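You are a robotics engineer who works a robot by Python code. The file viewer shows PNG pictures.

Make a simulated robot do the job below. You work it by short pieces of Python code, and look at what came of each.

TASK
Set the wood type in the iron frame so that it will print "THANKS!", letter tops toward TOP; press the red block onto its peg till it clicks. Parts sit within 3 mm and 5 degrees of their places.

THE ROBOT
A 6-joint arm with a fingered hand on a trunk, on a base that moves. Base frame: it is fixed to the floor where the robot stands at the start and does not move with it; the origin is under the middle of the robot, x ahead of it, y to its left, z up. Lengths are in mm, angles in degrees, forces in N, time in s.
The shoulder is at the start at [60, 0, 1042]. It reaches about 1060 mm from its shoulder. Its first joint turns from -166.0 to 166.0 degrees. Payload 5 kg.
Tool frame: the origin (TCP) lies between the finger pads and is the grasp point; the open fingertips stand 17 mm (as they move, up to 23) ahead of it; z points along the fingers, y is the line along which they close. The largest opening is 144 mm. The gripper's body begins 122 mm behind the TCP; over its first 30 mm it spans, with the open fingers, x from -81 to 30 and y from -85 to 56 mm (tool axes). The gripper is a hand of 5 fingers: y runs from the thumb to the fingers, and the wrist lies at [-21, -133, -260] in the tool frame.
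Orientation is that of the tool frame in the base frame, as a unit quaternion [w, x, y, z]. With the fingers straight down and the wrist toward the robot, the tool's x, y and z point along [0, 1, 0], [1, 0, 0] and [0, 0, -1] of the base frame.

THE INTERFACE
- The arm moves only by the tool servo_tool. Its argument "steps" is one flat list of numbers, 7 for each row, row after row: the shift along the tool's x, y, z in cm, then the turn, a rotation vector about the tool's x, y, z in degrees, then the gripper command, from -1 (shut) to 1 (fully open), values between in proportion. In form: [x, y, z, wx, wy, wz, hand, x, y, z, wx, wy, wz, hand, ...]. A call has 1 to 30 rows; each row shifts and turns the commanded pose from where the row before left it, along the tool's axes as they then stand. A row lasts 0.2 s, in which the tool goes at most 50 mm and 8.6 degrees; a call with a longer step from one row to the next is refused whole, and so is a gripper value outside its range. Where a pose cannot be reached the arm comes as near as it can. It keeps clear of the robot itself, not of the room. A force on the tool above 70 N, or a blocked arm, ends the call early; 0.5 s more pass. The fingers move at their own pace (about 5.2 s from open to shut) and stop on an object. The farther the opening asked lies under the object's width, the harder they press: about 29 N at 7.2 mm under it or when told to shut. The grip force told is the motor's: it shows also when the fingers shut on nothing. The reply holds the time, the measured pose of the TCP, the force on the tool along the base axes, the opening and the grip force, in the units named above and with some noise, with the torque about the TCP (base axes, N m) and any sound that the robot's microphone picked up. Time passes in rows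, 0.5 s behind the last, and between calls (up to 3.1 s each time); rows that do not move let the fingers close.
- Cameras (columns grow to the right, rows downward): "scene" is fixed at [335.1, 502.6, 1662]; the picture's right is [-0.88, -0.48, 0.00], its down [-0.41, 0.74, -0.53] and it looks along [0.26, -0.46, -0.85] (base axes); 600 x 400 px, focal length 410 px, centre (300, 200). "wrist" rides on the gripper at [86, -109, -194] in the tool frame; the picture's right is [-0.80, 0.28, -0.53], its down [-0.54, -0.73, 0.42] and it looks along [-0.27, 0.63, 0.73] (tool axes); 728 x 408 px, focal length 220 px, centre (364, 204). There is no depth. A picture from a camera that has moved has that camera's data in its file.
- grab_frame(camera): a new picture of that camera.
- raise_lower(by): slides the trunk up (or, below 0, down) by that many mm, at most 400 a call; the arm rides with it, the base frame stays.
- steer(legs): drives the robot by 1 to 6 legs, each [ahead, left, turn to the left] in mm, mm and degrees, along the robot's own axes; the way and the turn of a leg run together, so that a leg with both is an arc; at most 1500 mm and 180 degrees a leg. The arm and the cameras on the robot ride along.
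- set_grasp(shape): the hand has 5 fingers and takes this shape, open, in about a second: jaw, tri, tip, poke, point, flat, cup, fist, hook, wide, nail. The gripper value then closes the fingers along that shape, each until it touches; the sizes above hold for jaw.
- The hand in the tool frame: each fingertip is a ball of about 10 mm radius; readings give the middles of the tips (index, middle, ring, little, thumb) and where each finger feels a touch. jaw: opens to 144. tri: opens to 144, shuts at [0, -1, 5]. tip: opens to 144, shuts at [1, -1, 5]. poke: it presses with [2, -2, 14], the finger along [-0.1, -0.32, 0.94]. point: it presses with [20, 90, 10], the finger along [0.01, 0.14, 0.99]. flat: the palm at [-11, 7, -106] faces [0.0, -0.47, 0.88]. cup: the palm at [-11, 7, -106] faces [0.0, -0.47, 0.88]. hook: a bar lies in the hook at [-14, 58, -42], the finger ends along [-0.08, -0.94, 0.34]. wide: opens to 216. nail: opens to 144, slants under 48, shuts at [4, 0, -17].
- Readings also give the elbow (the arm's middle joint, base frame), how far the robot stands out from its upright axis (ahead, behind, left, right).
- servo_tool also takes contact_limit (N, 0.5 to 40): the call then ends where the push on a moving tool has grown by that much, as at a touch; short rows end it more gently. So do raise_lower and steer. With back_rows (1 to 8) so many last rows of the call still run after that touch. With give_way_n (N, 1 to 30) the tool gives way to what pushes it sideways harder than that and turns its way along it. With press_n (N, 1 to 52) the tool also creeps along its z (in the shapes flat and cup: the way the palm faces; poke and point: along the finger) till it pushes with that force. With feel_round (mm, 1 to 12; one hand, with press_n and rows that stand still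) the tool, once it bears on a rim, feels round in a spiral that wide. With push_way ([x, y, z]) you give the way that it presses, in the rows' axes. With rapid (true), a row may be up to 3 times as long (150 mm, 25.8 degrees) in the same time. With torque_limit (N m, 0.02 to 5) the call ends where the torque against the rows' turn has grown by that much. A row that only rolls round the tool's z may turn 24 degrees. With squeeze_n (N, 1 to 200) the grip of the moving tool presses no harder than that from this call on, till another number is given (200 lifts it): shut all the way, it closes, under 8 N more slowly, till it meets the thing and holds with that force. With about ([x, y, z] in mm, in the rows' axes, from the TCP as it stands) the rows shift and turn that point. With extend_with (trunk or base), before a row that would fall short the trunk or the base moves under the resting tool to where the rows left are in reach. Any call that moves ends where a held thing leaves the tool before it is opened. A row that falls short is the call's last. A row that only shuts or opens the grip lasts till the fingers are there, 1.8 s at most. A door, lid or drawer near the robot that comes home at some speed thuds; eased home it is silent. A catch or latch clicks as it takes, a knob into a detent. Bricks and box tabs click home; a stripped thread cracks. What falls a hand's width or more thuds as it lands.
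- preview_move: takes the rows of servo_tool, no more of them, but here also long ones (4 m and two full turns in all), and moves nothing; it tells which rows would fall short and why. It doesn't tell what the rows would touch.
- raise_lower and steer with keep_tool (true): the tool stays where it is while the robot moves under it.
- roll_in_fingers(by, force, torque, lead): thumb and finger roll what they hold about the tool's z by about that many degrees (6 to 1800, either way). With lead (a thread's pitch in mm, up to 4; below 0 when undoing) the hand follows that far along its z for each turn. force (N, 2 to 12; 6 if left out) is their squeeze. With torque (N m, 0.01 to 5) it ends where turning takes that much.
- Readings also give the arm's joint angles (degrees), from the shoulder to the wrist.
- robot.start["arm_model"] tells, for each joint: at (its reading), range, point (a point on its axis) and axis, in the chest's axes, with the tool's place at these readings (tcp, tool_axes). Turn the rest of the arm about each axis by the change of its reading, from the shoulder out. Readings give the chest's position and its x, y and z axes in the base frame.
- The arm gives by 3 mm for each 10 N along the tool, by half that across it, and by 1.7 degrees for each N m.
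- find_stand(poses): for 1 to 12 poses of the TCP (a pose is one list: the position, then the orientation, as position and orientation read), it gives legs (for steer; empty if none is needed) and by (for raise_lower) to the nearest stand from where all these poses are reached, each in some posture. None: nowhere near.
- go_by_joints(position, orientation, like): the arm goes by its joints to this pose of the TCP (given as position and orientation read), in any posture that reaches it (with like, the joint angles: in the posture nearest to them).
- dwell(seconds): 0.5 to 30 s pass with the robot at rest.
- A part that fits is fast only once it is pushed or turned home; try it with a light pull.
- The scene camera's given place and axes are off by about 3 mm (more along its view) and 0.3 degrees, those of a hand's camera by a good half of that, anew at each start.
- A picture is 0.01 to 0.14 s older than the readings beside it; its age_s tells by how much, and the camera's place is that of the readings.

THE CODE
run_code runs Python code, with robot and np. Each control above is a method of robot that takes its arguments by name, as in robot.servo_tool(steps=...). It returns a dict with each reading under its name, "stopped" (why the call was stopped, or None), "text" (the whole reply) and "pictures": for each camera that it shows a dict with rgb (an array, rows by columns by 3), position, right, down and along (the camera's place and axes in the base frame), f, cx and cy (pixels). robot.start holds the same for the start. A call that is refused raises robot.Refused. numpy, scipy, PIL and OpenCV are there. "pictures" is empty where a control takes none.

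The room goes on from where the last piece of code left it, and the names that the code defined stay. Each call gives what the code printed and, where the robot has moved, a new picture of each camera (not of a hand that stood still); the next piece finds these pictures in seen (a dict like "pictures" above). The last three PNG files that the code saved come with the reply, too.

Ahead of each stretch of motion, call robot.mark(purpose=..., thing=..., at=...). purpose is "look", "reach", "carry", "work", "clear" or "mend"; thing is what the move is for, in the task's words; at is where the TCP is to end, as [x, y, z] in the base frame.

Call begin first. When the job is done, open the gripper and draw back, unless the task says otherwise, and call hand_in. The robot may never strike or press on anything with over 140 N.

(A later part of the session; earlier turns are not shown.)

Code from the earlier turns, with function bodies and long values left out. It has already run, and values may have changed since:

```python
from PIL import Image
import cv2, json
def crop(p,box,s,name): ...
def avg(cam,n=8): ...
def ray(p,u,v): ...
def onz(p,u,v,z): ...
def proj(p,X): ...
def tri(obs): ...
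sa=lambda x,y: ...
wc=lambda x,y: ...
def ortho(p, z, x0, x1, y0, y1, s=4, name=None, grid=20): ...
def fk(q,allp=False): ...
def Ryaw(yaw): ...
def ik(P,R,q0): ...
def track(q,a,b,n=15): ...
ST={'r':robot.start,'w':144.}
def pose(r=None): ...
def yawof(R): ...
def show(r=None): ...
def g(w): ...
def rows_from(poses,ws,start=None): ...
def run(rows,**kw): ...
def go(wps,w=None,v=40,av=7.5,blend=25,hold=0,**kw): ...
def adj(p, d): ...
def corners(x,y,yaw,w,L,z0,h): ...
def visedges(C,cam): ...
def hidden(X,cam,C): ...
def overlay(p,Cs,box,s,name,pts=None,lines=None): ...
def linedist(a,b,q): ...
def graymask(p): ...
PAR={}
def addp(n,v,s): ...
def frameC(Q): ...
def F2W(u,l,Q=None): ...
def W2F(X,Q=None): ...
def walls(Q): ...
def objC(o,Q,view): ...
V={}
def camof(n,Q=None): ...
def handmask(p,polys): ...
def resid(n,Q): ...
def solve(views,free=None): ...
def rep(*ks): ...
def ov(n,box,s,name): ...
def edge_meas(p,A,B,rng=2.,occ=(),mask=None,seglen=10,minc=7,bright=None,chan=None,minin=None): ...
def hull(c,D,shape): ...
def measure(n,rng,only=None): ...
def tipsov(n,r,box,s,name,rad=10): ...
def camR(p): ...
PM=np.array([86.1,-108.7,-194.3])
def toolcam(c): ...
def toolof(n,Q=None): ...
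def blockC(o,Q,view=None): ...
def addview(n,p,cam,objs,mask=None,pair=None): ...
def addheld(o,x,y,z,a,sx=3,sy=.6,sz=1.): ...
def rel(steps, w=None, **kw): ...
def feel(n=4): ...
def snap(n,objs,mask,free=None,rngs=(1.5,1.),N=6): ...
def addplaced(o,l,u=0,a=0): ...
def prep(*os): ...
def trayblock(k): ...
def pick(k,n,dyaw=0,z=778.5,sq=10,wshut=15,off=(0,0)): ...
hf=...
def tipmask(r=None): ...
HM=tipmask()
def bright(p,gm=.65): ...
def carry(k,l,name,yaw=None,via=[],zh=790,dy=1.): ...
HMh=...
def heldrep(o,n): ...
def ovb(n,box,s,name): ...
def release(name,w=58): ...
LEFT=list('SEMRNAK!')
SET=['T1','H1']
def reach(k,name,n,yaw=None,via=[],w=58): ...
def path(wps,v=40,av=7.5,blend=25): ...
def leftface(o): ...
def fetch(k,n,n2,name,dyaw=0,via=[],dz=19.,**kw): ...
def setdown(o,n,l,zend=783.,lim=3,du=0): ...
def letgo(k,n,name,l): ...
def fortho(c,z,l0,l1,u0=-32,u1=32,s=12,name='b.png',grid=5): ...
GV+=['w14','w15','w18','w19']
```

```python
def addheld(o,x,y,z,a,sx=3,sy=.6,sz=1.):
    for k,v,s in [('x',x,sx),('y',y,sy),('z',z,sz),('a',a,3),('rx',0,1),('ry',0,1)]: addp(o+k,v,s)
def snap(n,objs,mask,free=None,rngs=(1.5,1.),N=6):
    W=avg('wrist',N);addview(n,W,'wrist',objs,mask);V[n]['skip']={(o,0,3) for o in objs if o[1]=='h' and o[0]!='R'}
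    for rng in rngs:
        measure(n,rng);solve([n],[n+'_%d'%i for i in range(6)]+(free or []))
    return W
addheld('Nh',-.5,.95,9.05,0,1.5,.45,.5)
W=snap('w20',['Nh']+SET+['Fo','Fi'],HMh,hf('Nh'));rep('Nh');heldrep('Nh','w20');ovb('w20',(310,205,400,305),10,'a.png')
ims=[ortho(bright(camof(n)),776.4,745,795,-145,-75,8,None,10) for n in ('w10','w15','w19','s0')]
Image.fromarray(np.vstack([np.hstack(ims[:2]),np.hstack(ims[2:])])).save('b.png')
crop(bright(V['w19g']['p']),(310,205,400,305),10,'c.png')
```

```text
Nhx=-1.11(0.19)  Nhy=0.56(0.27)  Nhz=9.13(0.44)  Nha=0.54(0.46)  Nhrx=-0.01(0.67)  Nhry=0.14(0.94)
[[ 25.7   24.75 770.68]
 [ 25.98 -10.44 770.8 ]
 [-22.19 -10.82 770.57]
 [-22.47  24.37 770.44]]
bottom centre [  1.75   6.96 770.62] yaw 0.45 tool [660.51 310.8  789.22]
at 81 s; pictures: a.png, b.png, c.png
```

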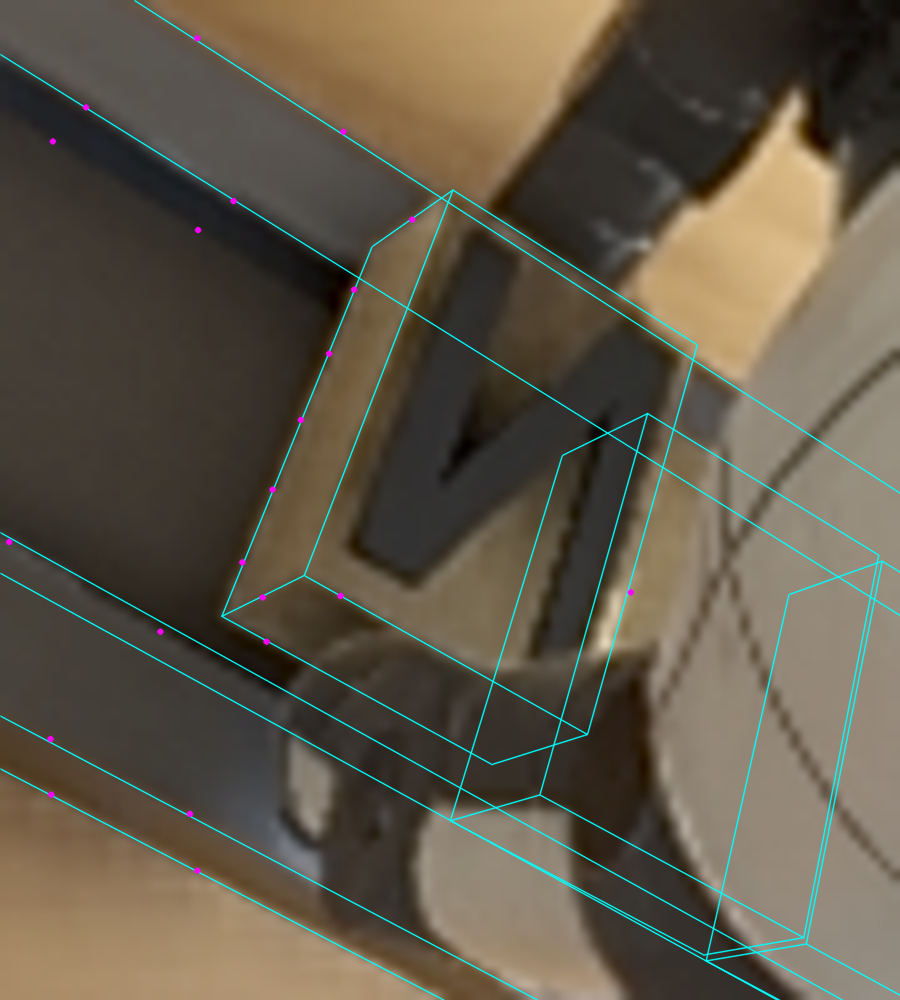

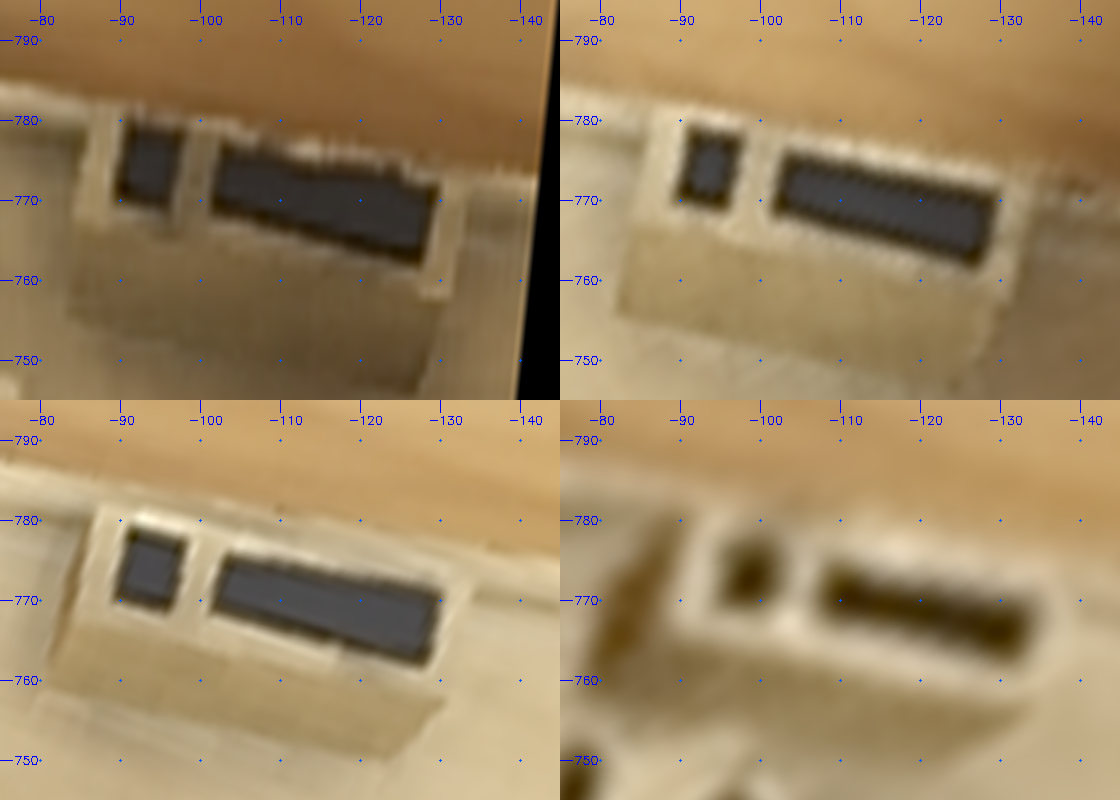

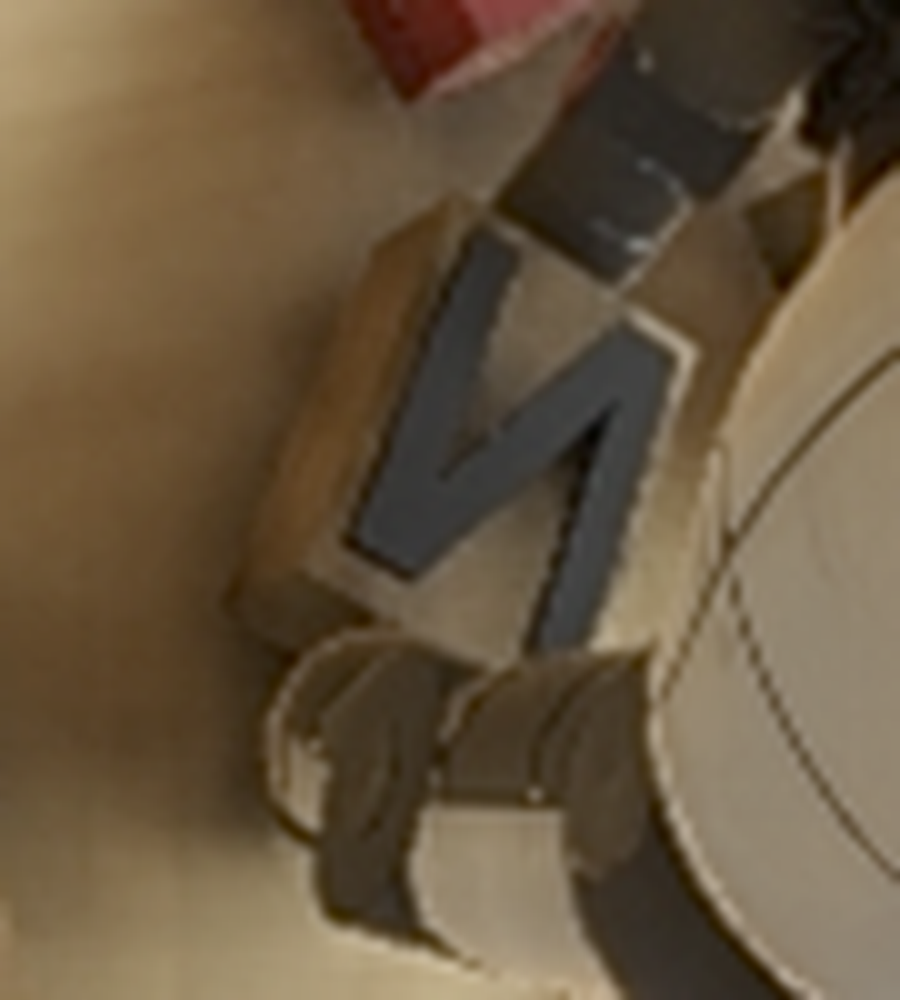

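```python
PAR['!0x']-=(PAR['!w']-14.4)/2*.978;PAR['!0y']+=(PAR['!w']-14.4)/2*.21;addp('!w',14.4,.2)
for n in GV:
    if '!0' in V[n]['objs']: measure(n,1.,only=['!0'])
setdown('Nh','w21',leftface('A1')+PAR['Nw']/2-1.5)
```

```text
[[ 25.72  24.76 770.68]
 [ 25.98 -10.43 770.8 ]
 [-22.19 -10.8  770.55]
 [-22.46  24.39 770.43]]
bottom centre [  1.76   6.98 770.62] yaw 0.44 tool [660.53 310.81 789.22]
P [655.8 307.2 783.6] yaw -24.91 zax [-0.01 -0.41] F [-0.1, -0.5, 0.9] T [-0.03, -0.02, -0.02] w 42.5 gf 4.9 stop stopped in row 6: the force on the tool changed by as much as was asked; the commanded pose now lies on the row's line, as far along as the tool got
   tips [0.3, 31.4, 6.0] [0.1, -32.9, 4.1] q [-36.5, 29.8, 0.0, 92.3, -60.6, 56.3, 74.9] {'touch': [[0.2, 25.9, 7.5], None, None, None, [0.7, -23.8, 4.9]], "joints allow a turn about the tool's z of": [80.0, -40.0], 'stopped in row 6': "the force on the tool changed by as much as was asked; the commanded pose now lies on the row's line, as far along as the tool got"}
Nhx=-1.11(0.20)  Nhy=0.38(0.33)  Nhz=8.97(0.45)  Nha=0.23(0.45)  Nhrx=-0.15(0.71)  Nhry=0.73(1.61)
[[ 23.55  18.45 766.87]
 [ 23.34 -16.74 766.66]
 [-24.83 -16.45 766.35]
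 [-24.63  18.74 766.56]]
bottom centre [ -0.64   1.   766.61] yaw -0.34 tool [655.99 306.2  785.05]
at 83 s; pictures: scene, wrist, a.png, b.png
```

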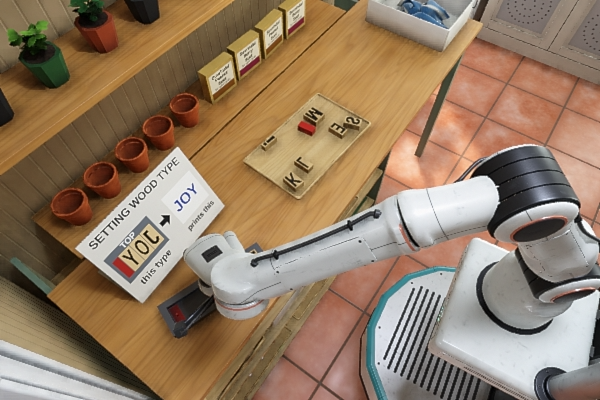

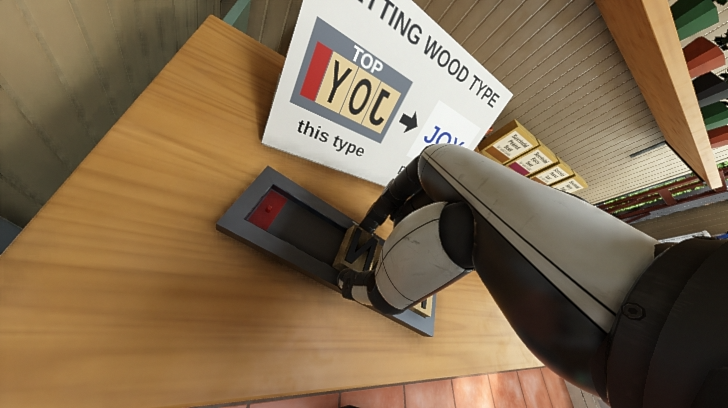

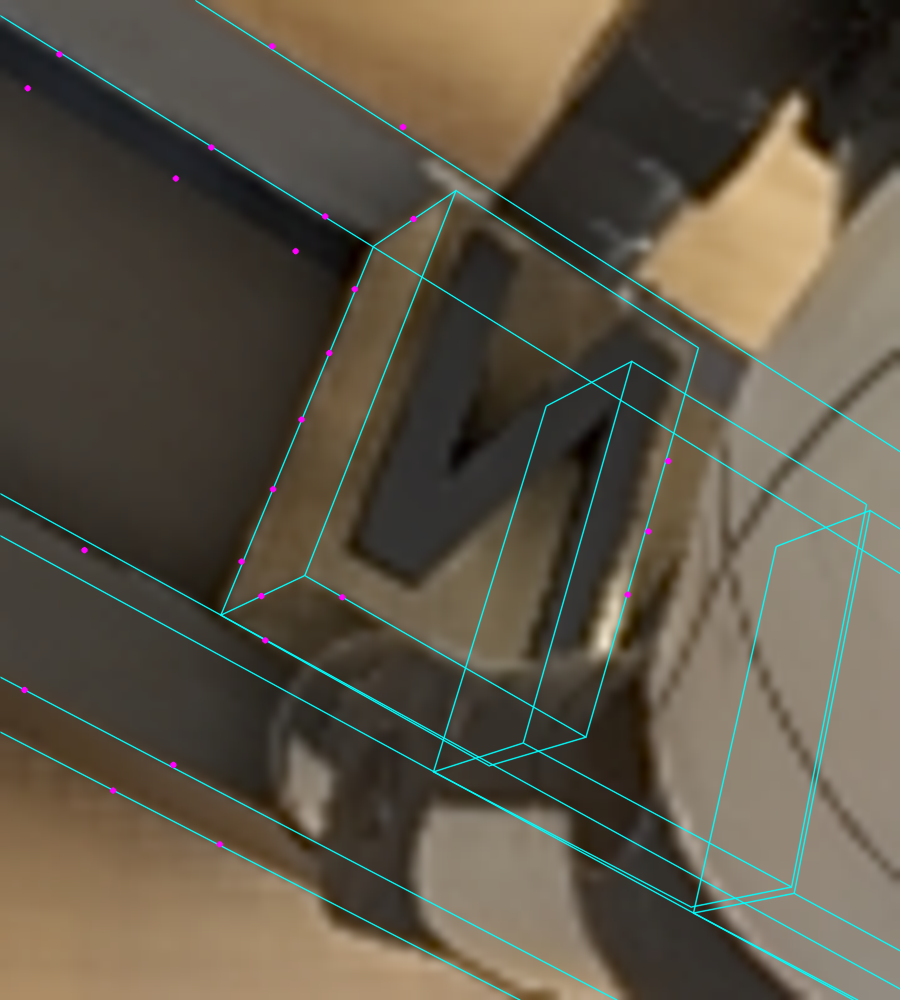

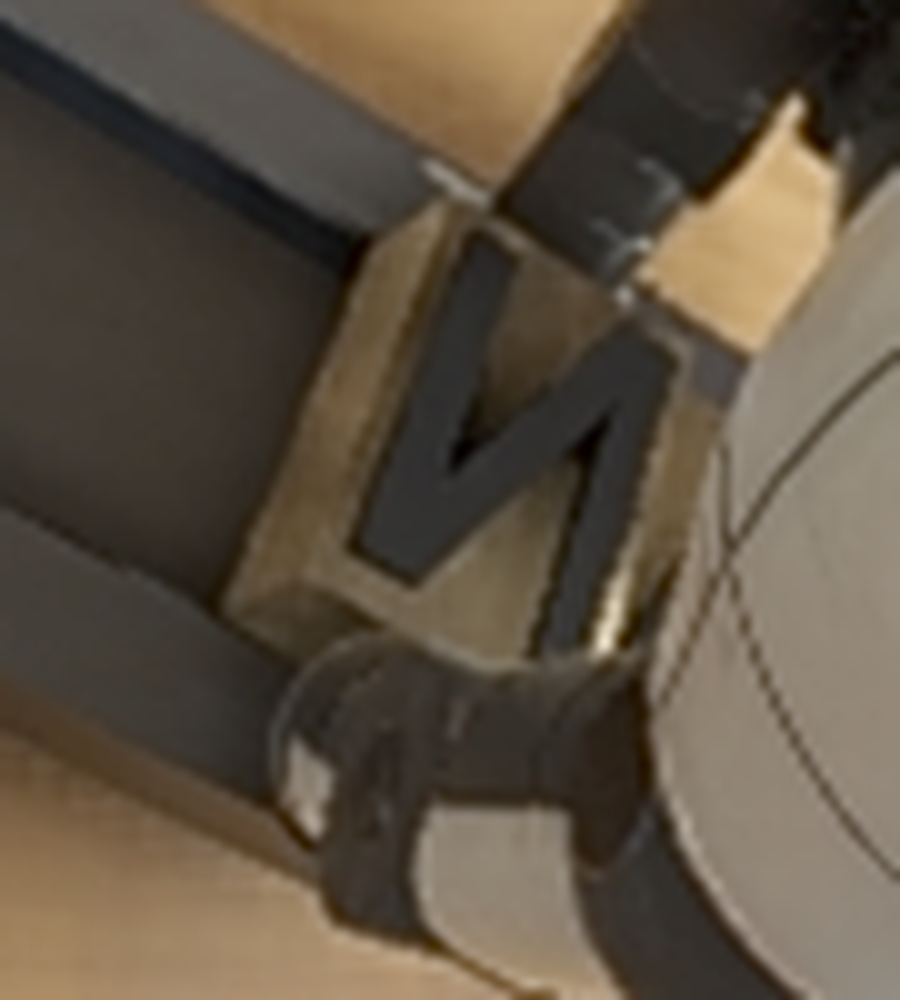

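```python
r=rel([(.5,-.4,0,0)])
letgo('N','w22','wood type N',1.)
solve(['w22'],['w22_%d'%i for i in range(6)]+[o+c for o in ('N1','A1') for c in 'xya']);prep(*SET)
```

```text
P [656.1 306.8 783.6] yaw -24.91 zax [-0.01 -0.41] F [0.3, -0.1, 0.6] T [0.05, -0.01, 0.01] w 42.5 gf 4.5 stop None
   tips [0.3, 31.4, 6.0] [0.1, -32.9, 4.1] q [-36.5, 29.8, 0.0, 92.3, -60.6, 56.3, 74.9] {'touch': [[0.3, 25.6, 8.6], None, None, None, [0.1, -23.7, 5.0]], "joints allow a turn about the tool's z of": [80.0, -40.0]}
P [655.4 306.  801.4] yaw -24.91 zax [-0.01 -0.41] F [-0.2, -0.2, -0.8] T [0.04, 0.03, 0.0] w 57.3 gf 0.0 stop None
   tips [-0.1, 40.1, 6.1] [0.4, -41.3, 4.4] q [-36.5, 28.3, 0.0, 91.7, -59.8, 58.0, 72.4] {"joints allow a turn about the tool's z of": [80.0, -40.0]}
T1 u 0.10 l -100.08 [-114.85 -85.31] a 0.17
H1 u 0.03 l -69.28 [-85.83 -52.74] a 0.59
A1 u 0.08 l -33.55 [-52.14 -14.96] a 0.82
N1 u 0.00 l 1.87 [-15.73 19.47] a -0.84
T1 u 0.10 l -100.08 [-114.85 -85.31] a 0.17
H1 u 0.03 l -69.28 [-85.83 -52.74] a 0.59
A1 u 0.57 l -34.35 [-52.93 -15.76] a -0.02
N1 u 0.02 l 1.84 [-15.75 19.44] a -0.82
at 85 s; pictures: scene, wrist, a.png, b.png
```

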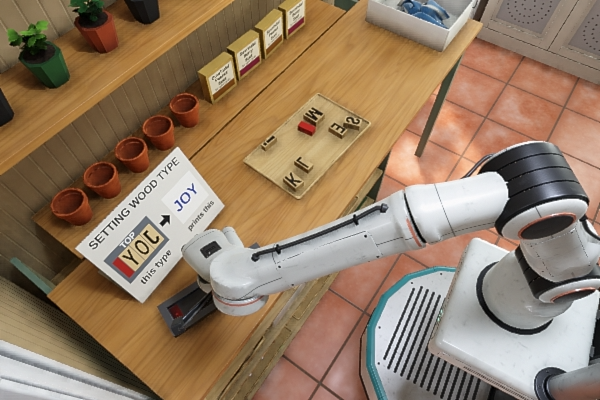

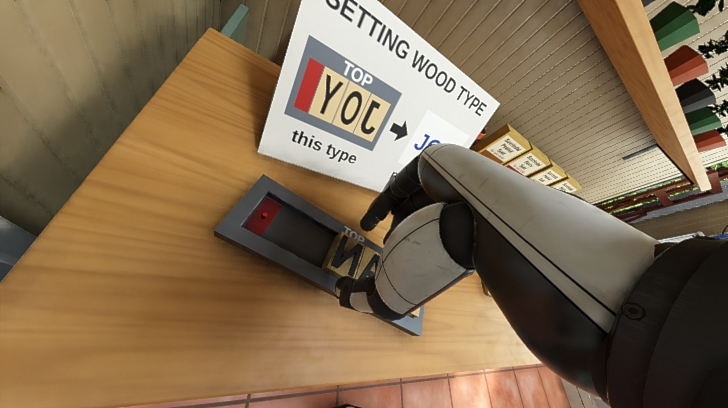

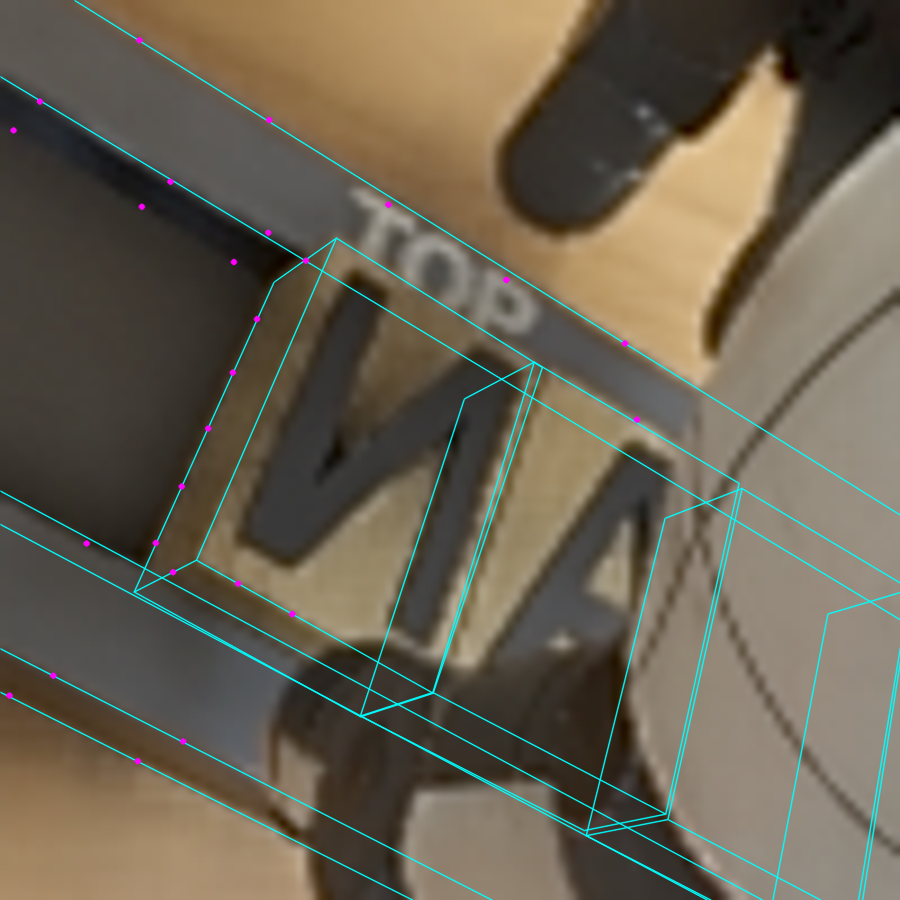

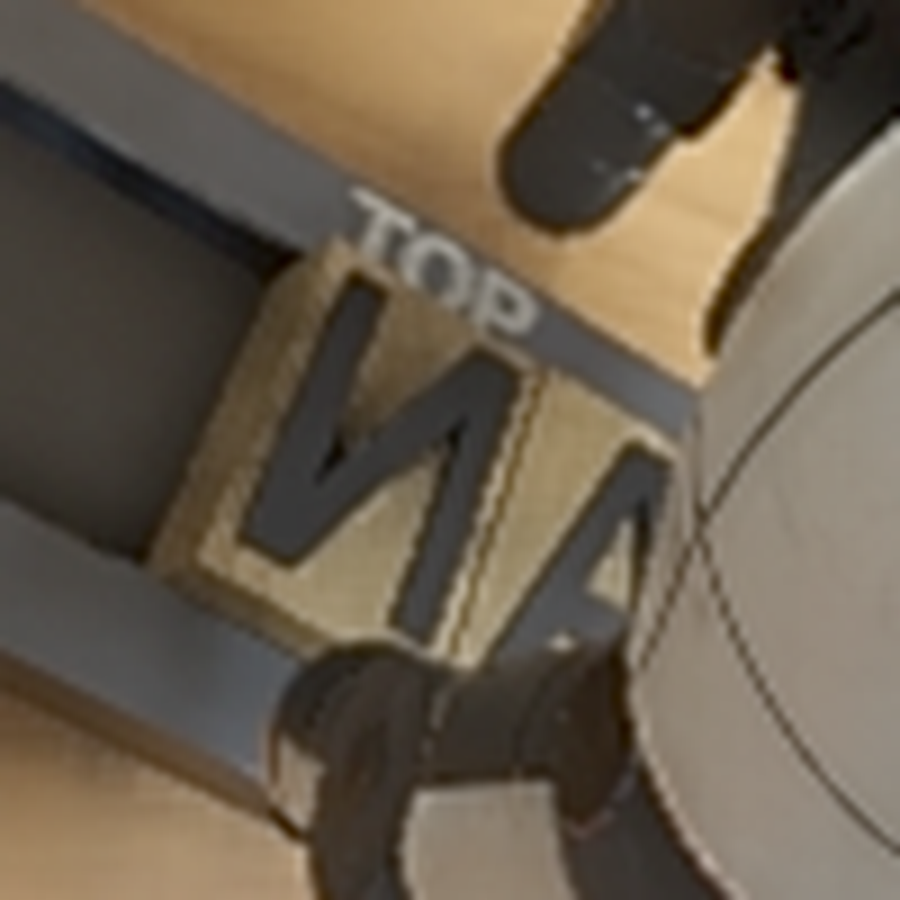

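```python
cs=camof('s0');c1=camof('w1')
print('sign top',tri([(cs,177.5,147),(c1,448,12)]),tri([(cs,75.5,248.5),(c1,384,47)]))
def planeof(c,a,b):
    o,d1=ray(c,*a);_,d2=ray(c,*b);n=np.cross(d1,d2);return n,n@o
n1,d1=planeof(cs,(0,183),(250,0));n2,d2=planeof(camof('w0'),(418,0),(563,163))
for y in (200,0,-200): print('shelf edge',np.linalg.solve(np.array([n1,n2,[0,1,0]]),[d1,d2,y]))
p,a=trayblock('K');print(p,a);P,R=pose()
ps=path([[P[0],P[1]-20,820,-24.5],[p[0],p[1]+15,820,a-180],[*p,804,a-180]],v=38,av=8.4,blend=20)+[(np.r_[p,776],Ryaw(a-180))]
rows=rows_from(ps,[58]*len(ps));print(len(rows))
print(robot.preview_move(steps=[float(x) for r_ in rows for x in r_])['text'])
q=np.array(ST['r']['joint angles'])
for pp,RR in ps[::2]+ps[-1:]:
    q,e=ik(pp+[0,0,100],RR,q);print(q.round(0),fk(q,True)[2][5]-[0,0,100],pp+RR@PM)
```

```text
sign top (array([797.39, 154.3 , 978.  ]), [28.7, 28.7]) (array([855.23, 404.78, 812.47]), [93.3, 93.3])
shelf edge [ 938.29  200.   1086.02]
shelf edge [ 910.36    0.   1086.8 ]
shelf edge [ 882.43 -200.   1087.57]
[646.93 -28.04] -16.061225282765605
25
every row is in reach
fingertips at the last pose, as now bent (base frame): [[609.0, -17.0, 770.0], [657.0, -17.0, 844.0], [666.0, 3.0, 855.0], [673.0, 19.0, 864.0], [687.0, -39.0, 772.0]]
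[-35.  27.   0.  93. -59.  58.  71.] [ 525.51  330.32 1072.86] [ 593.41  417.18 1007.  ]
[-34.  28.   0.  90. -61.  68.  77.] [ 537.44  328.04 1080.16] [ 624.09  396.2  1014.3 ]
[-33.  31.   0.  86. -63.  81.  82.] [ 560.22  329.84 1080.17] [ 662.54  370.89 1014.3 ]
[-31.  34.   0.  80. -65.  93.  87.] [ 590.55  323.78 1080.17] [ 700.29  334.42 1014.3 ]
[-29.  38.   0.  74. -66. 106.  90.] [ 625.93  308.07 1080.17] [ 734.23  287.43 1014.3 ]
[-25.  42.   0.  67. -67. 117.  93.] [ 663.43  281.68 1080.17] [ 761.57  231.42 1014.3 ]
[-21.  46.   0.  61. -69. 129.  96.] [ 699.96  244.43 1080.17] [ 780.02  168.62 1014.3 ]
[-16.  49.   0.  55. -71. 140.  99.] [ 732.52  197.04 1080.17] [ 788.04  101.78 1014.3 ]
[-11.  52.   0.  50. -72. 150. 102.] [ 758.41  141.04 1080.17] [ 784.92   34.01 1014.3 ]
[ -6.  54.   0.  47. -71. 157. 107.] [ 775.48   78.64 1080.18] [ 770.84  -31.52 1014.3 ]
[ -1.  55.   0.  45. -65. 159. 118.] [ 782.29   12.59 1080.18] [ 746.87  -91.83 1014.3 ]
[  3.  55.   0.  46. -56. 153. 130.] [ 781.    -38.09 1070.92] [ 727.57 -134.54 1005.04]
[  4.  56.   0.  49. -49. 144. 136.] [ 781.    -44.41 1036.19] [ 727.57 -140.85  970.3 ]
[  4.  56.   0.  49. -49. 144. 136.] [ 781.    -44.41 1036.19] [ 727.57 -140.85  970.3 ]
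at 85 s; pictures: scene, wrist
```

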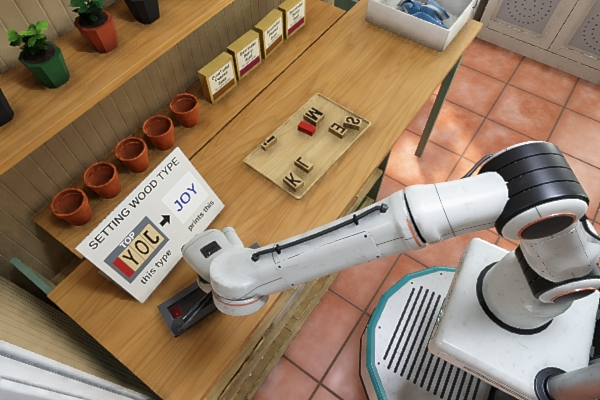

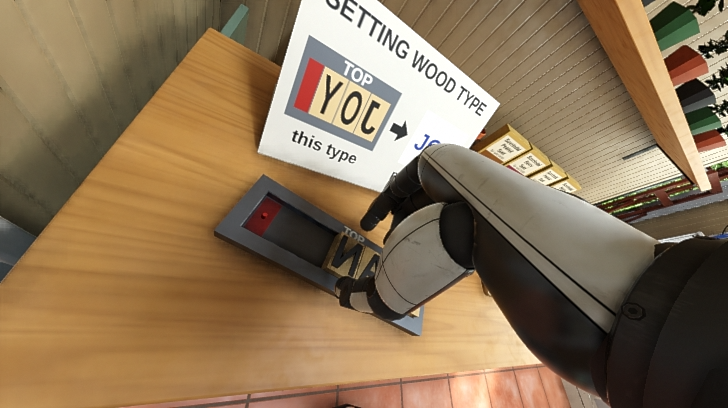

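```python
t1=tri([(cs,177.5,147),(c1,469,67)]);t2=tri([(cs,75.5,248.5),(c1,448,12)]);print(t1,t2)
if max(t1[0][2],t2[0][2])<965:
    robot.mark(purpose='reach',thing='wood type K',at=[*p.round(1).tolist(),776.5])
    r=go([[P[0]-4,P[1]-20,815,-28],[632,130,815,-110],[p[0]-2,p[1]+12,812,a-176],[*p,804,a-180]],v=38,av=8.3,blend=20)
    n='w23';W=snap(n,[x+'0' for x in LEFT]+SET+['Fo','Fi'],HM)
    print(trayblock('K'),toolof(n)[0],len(V[n]['obs']),np.array([PAR[n+'_%d'%i] for i in range(6)]));ovb(n,(250,170,450,370),5,'a.png')
    crop(avg('scene'),(150,235,285,345),8,'c.png')
```

```text
(array([869.98, 110.07, 926.44]), [0.4, 0.4]) (array([883.9 , 409.48, 927.54]), [1.2, 1.2])
P [649.1 -28.  803.3] yaw 163.74 zax [-0.14  0.18] F [-0.4, 0.1, 0.3] T [-0.02, 0.01, 0.01] w 57.3 gf 0.1 stop None
   tips [-0.1, 40.1, 6.1] [0.4, -41.3, 4.4] q [3.6, 55.1, 0.0, 47.0, -54.5, 151.2, 130.6] {"joints allow a turn about the tool's z of": [30.0, -180.0]}
(array([646.93, -28.04]), np.float64(-16.061225282765605)) [648.31 -28.16 803.93] 175 [-0.13 -0.9  -1.44 -0.01 -0.03  0.01]
at 91 s; pictures: scene, wrist, a.png, c.png
```

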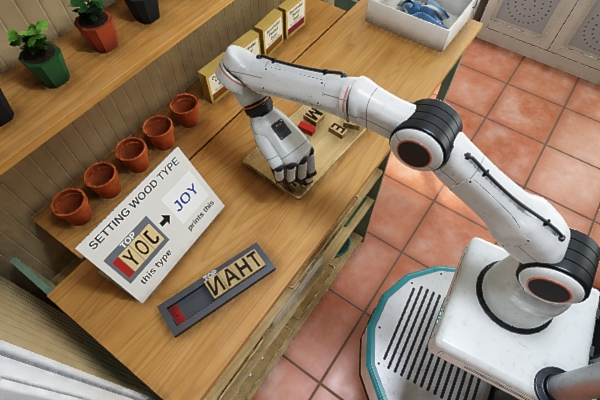

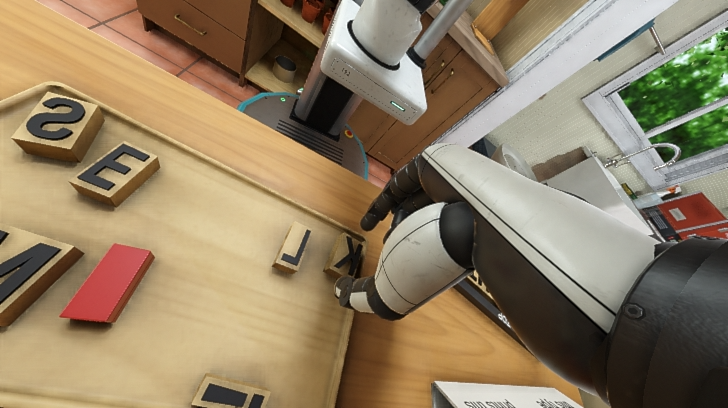

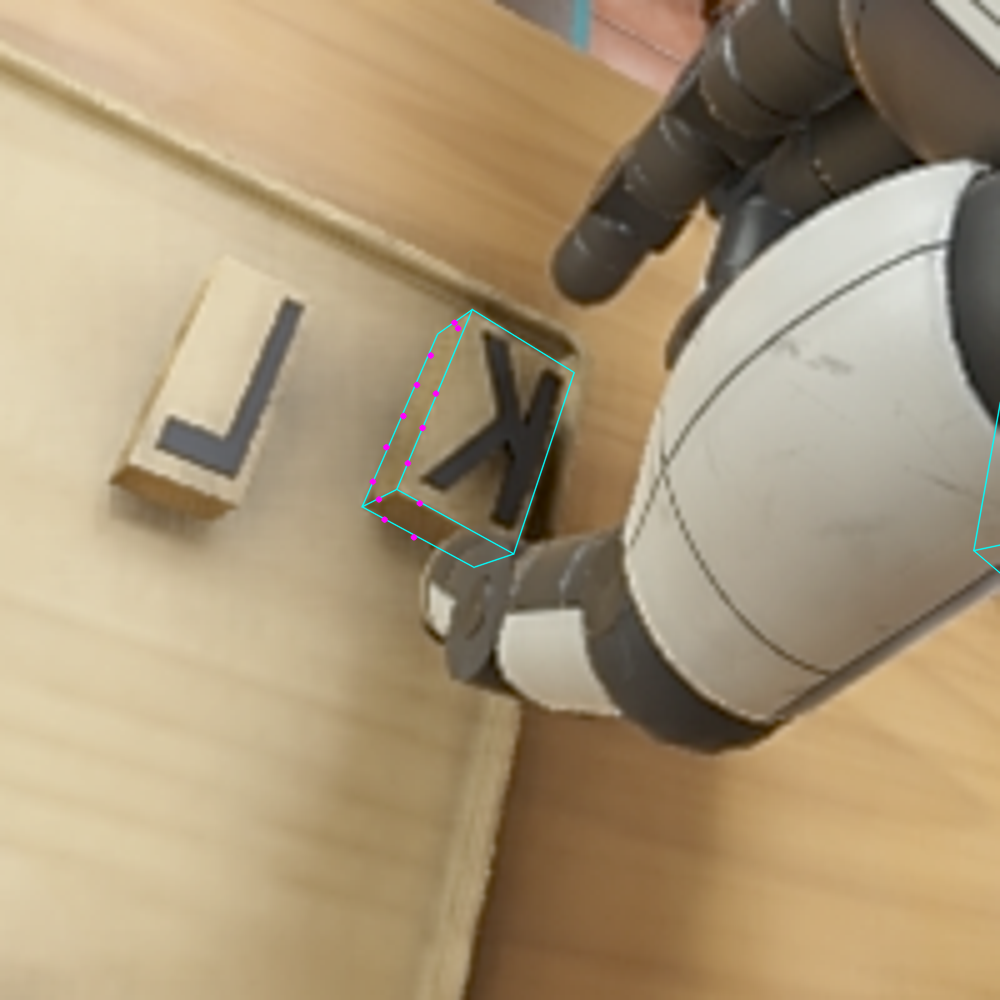

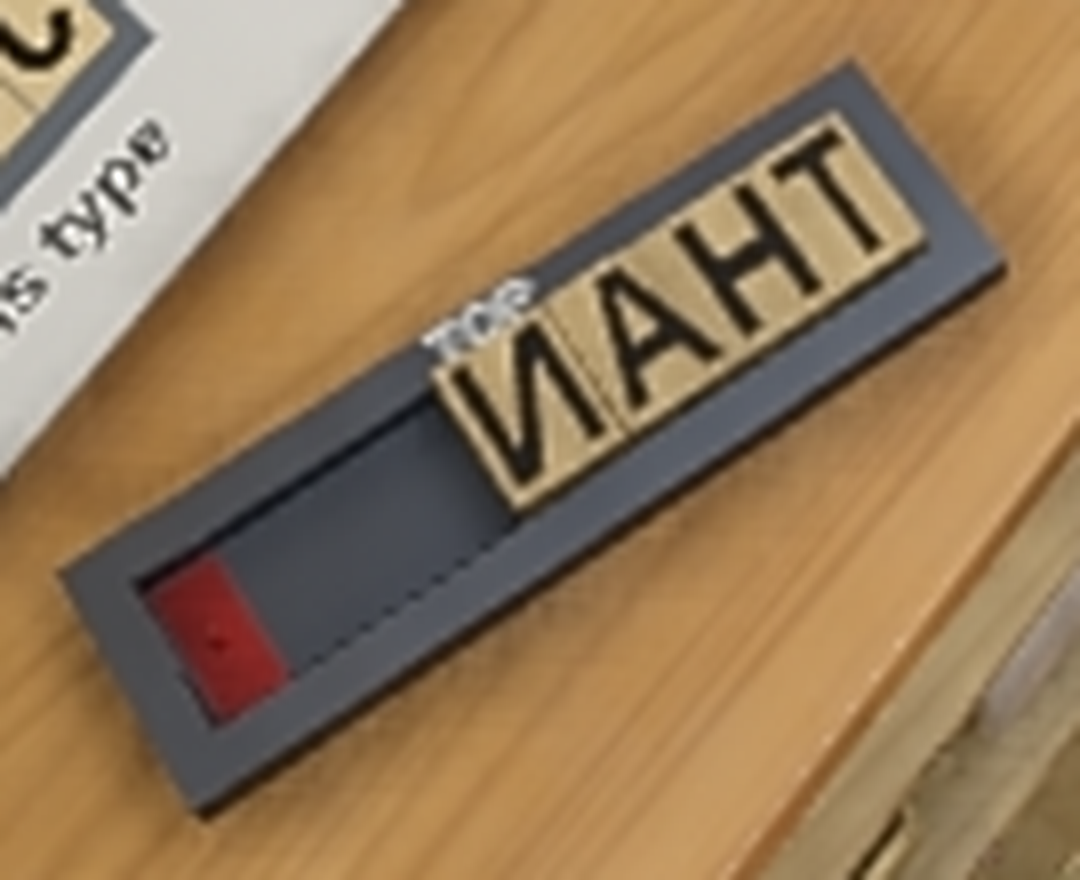

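```python
GV+=['w23'];solve([n for n in GV if n not in('w14','w18')],[k for k in PAR if k[:2] in('K0','S0','E0','M0','R0','!0','N0','A0','H0','T0','ep','wr','sc') and '_' not in k or k in('Fx','Fy','Fa','Fz','z0','zt','Rw','Sw','RL','Rh') or ('_' in k and k.split('_')[0] in GV and k.split('_')[0] not in('w14','w18'))]+[o+c for o in ('T1',) for c in 'xya'])
rep('K','S','!','R','F','z','wrist');prep(*SET);print(trayblock('K'),toolof('w23')[0])
ims=[ortho(bright(camof(n)),761,585,665,-60,20,7,None,10) for n in ('w10','w15')]
Image.fromarray(np.hstack(ims)).save('a.png')
# S glyph against itself turned half round
p,a=trayblock('S');c=camof('w3');s=16
uu=27-(np.arange(54*s)+.5)/s;ll=17-(np.arange(34*s)+.5)/s;U,L_=np.meshgrid(uu,ll,indexing='ij');ca,sa_=np.cos(np.radians(a)),np.sin(np.radians(a))
ims=[]
for n in('w3','w23'):
    c=camof(n);uv=proj(c,np.stack([p[0]+U*ca-L_*sa_,p[1]+U*sa_+L_*ca,0*U+777.6],-1)).astype(np.float32)-.5;ims.append(cv2.remap(c['rgb'],uv[...,0],uv[...,1],cv2.INTER_CUBIC))
Image.fromarray(np.hstack(ims)).save('b.png')
Image.fromarray(np.hstack([np.dstack([i[...,0],i[::-1,::-1,0],i[::-1,::-1,0]]) for i in ims])).save('c.png')
```

```text
K0x=645.97(0.34)  K0y=-31.93(0.34)  K0a=-16.19(0.13)  Kw=31.17(0.08)
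S0x=596.03(0.39)  S0y=-293.03(0.32)  S0a=10.26(0.13)  Sw=27.21(0.06)
!0x=768.25(0.35)  !0y=-113.11(0.37)  !0a=-102.46(0.20)  !w=14.40(0.25)
R0x=702.93(0.37)  R0y=-211.44(0.33)  R0a=-2.01(0.16)  Rw=21.60(0.07)  Rh=18.75(0.12)  RL=47.45(0.19)
Fx=655.90(0.43)  Fy=303.83(0.33)  Fa=-24.50(0.07)  Fl=229.62(0.41)  Fw=48.46(0.12)  Ft=16.22(0.07)  Fz=765.91(0.49)  Fd=9.80(0.18)
z0=757.61(0.41)  zt=750.84(0.54)
wrist0=-0.01(0.23)  wrist1=0.43(0.24)  wrist2=-2.70(0.41)  wrist3=-0.05(0.05)  wrist4=-0.10(0.05)  wrist5=0.01(0.05)
T1 u 0.09 l -100.10 [-114.88 -85.33] a 0.15
H1 u 0.22 l -69.19 [-85.73 -52.65] a 0.57
A1 u 0.76 l -34.25 [-52.84 -15.67] a -0.04
N1 u 0.23 l 1.93 [-15.66 19.53] a -0.84
(array([646.79, -27.87]), np.float64(-16.042858952769446)) [648.09 -27.87 803.92]
at 91 s; pictures: a.png, b.png, c.png
```

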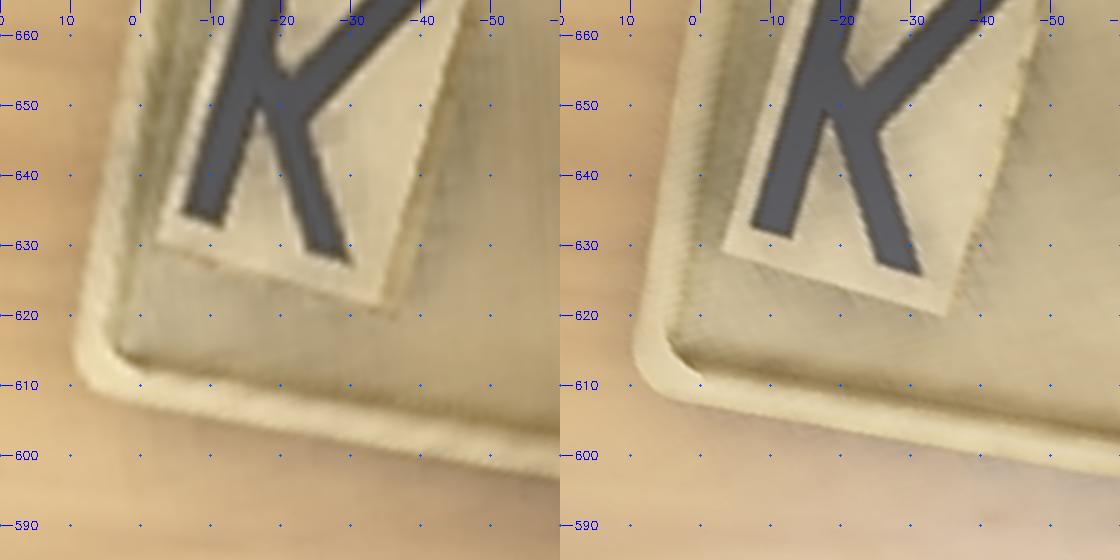

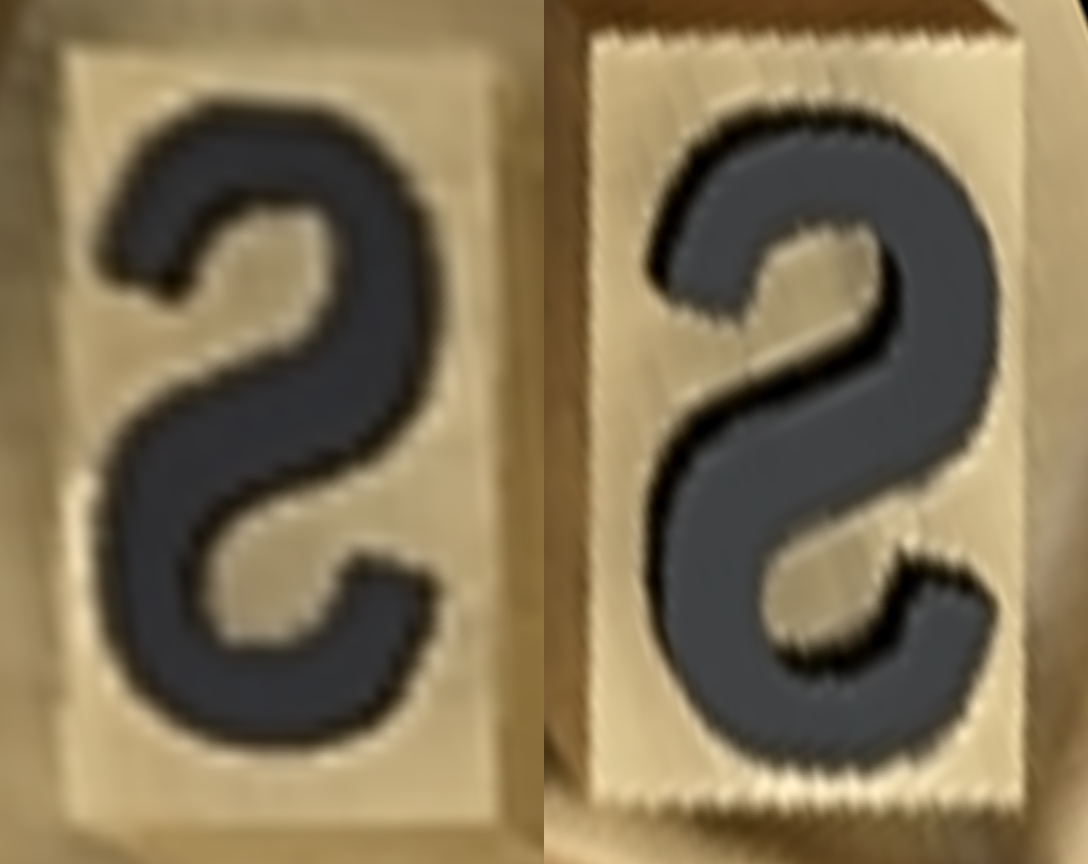

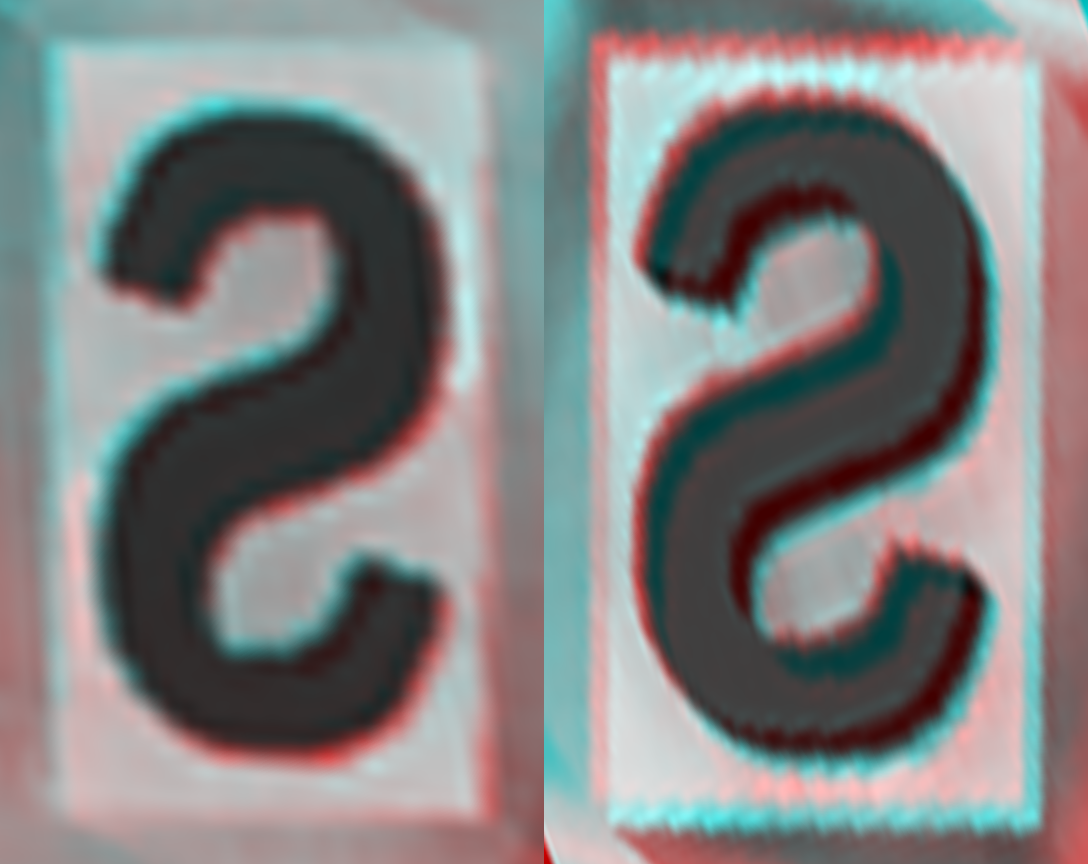

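```python
def carry(k,l,name,yaw=None,via=[],zh=791,dy=1.,zt=820):
    yaw=PAR['Fa'] if yaw is None else yaw
    robot.mark(purpose='carry',thing=name,at=[*F2W(-dy,l).round(1).tolist(),783.5])
    P,R=pose();p=F2W(-dy-.8,l+5);y0=ST['yaw']
    return go([[P[0],P[1],zt,y0]]+via+[[*p,zt,yaw],[*p,zh,yaw]],v=28,av=7.5,blend=18)
ST['w']=54
fetch('K','w23','w24','wood type K',dyaw=-180,via=[[632,130,815,-110]],dz=19.5,zt=815)
```

```text
P [646.7 -27.2 779.8] yaw 164.31 zax [0.04 0.32] F [0.2, 0.2, 1.5] T [-0.03, 0.06, 0.0] w 54.1 gf 0.1 stop stopped in row 6: the force on the tool changed by as much as was asked; the commanded pose now lies on the row's line, as far along as the tool got
   tips [-0.1, 37.0, 6.3] [-0.4, -38.0, 4.2] q [3.6, 55.4, 0.0, 49.7, -48.9, 144.0, 135.5] {'touch': [[4.1, 40.2, 18.0], None, None, None, None], "joints allow a turn about the tool's z of": [30.0, -180.0], 'stopped in row 6': "the force on the tool changed by as much as was asked; the commanded pose now lies on the row's line, as far along as the tool got"}
at 93 s; pictures: scene, wrist
```

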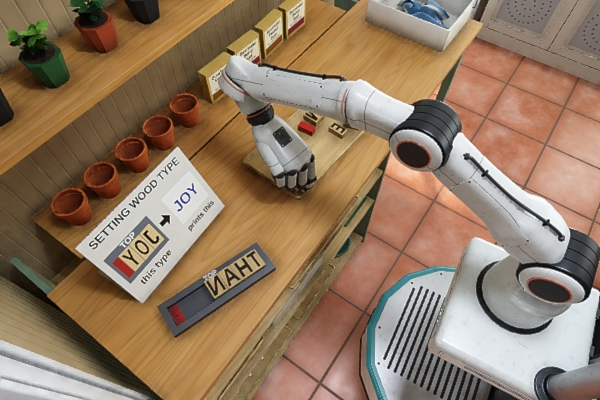

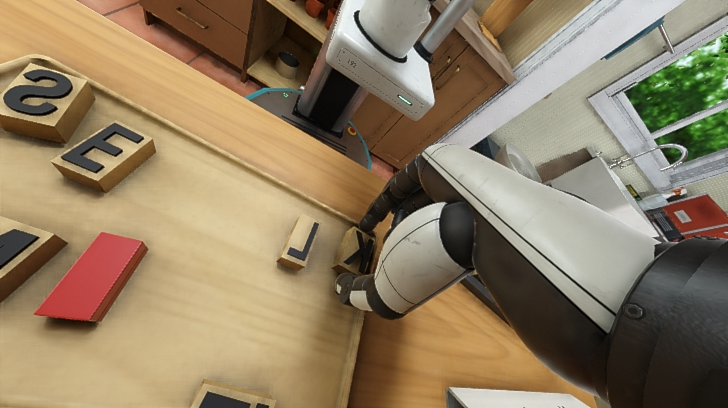

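```python
snap('w25',[x+'0' for x in LEFT],HMh);P,R=toolof('w25');print(P,R.T@(np.r_[trayblock('K')[0],P[2]]-P))
d=P[2]-777.1
r=run([[0,-.25,0,0,0,0,g(54)],[0,0,d/20,0,0,0,g(54)],[0,0,d/20,0,0,0,g(54)]],contact_limit=4)
snap('w26',[x+'0' for x in LEFT],HMh);P,R=toolof('w26');print(P,R.T@(np.r_[trayblock('K')[0],P[2]]-P));ovb('w26',(310,205,400,305),10,'a.png')
```

```text
[646.63 -27.58 780.18] [ 0.23 -0.23 -0.  ]
P [648.9 -29.1 777.5] yaw 164.15 zax [0.3  0.37] F [1.6, -0.6, 2.7] T [0.01, 0.04, -0.01] w 53.3 gf 0.0 stop None
   tips [-0.3, 35.4, 5.9] [-0.4, -38.0, 4.2] q [3.7, 56.2, 0.0, 48.7, -49.3, 144.5, 135.0] {'touch': [[4.3, 40.1, 15.0], None, None, None, None], "joints allow a turn about the tool's z of": [30.0, -180.0]}
[649.3  -28.35 778.04] [ 0.23  2.55 -0.  ]
at 94 s; pictures: scene, wrist, a.png
```

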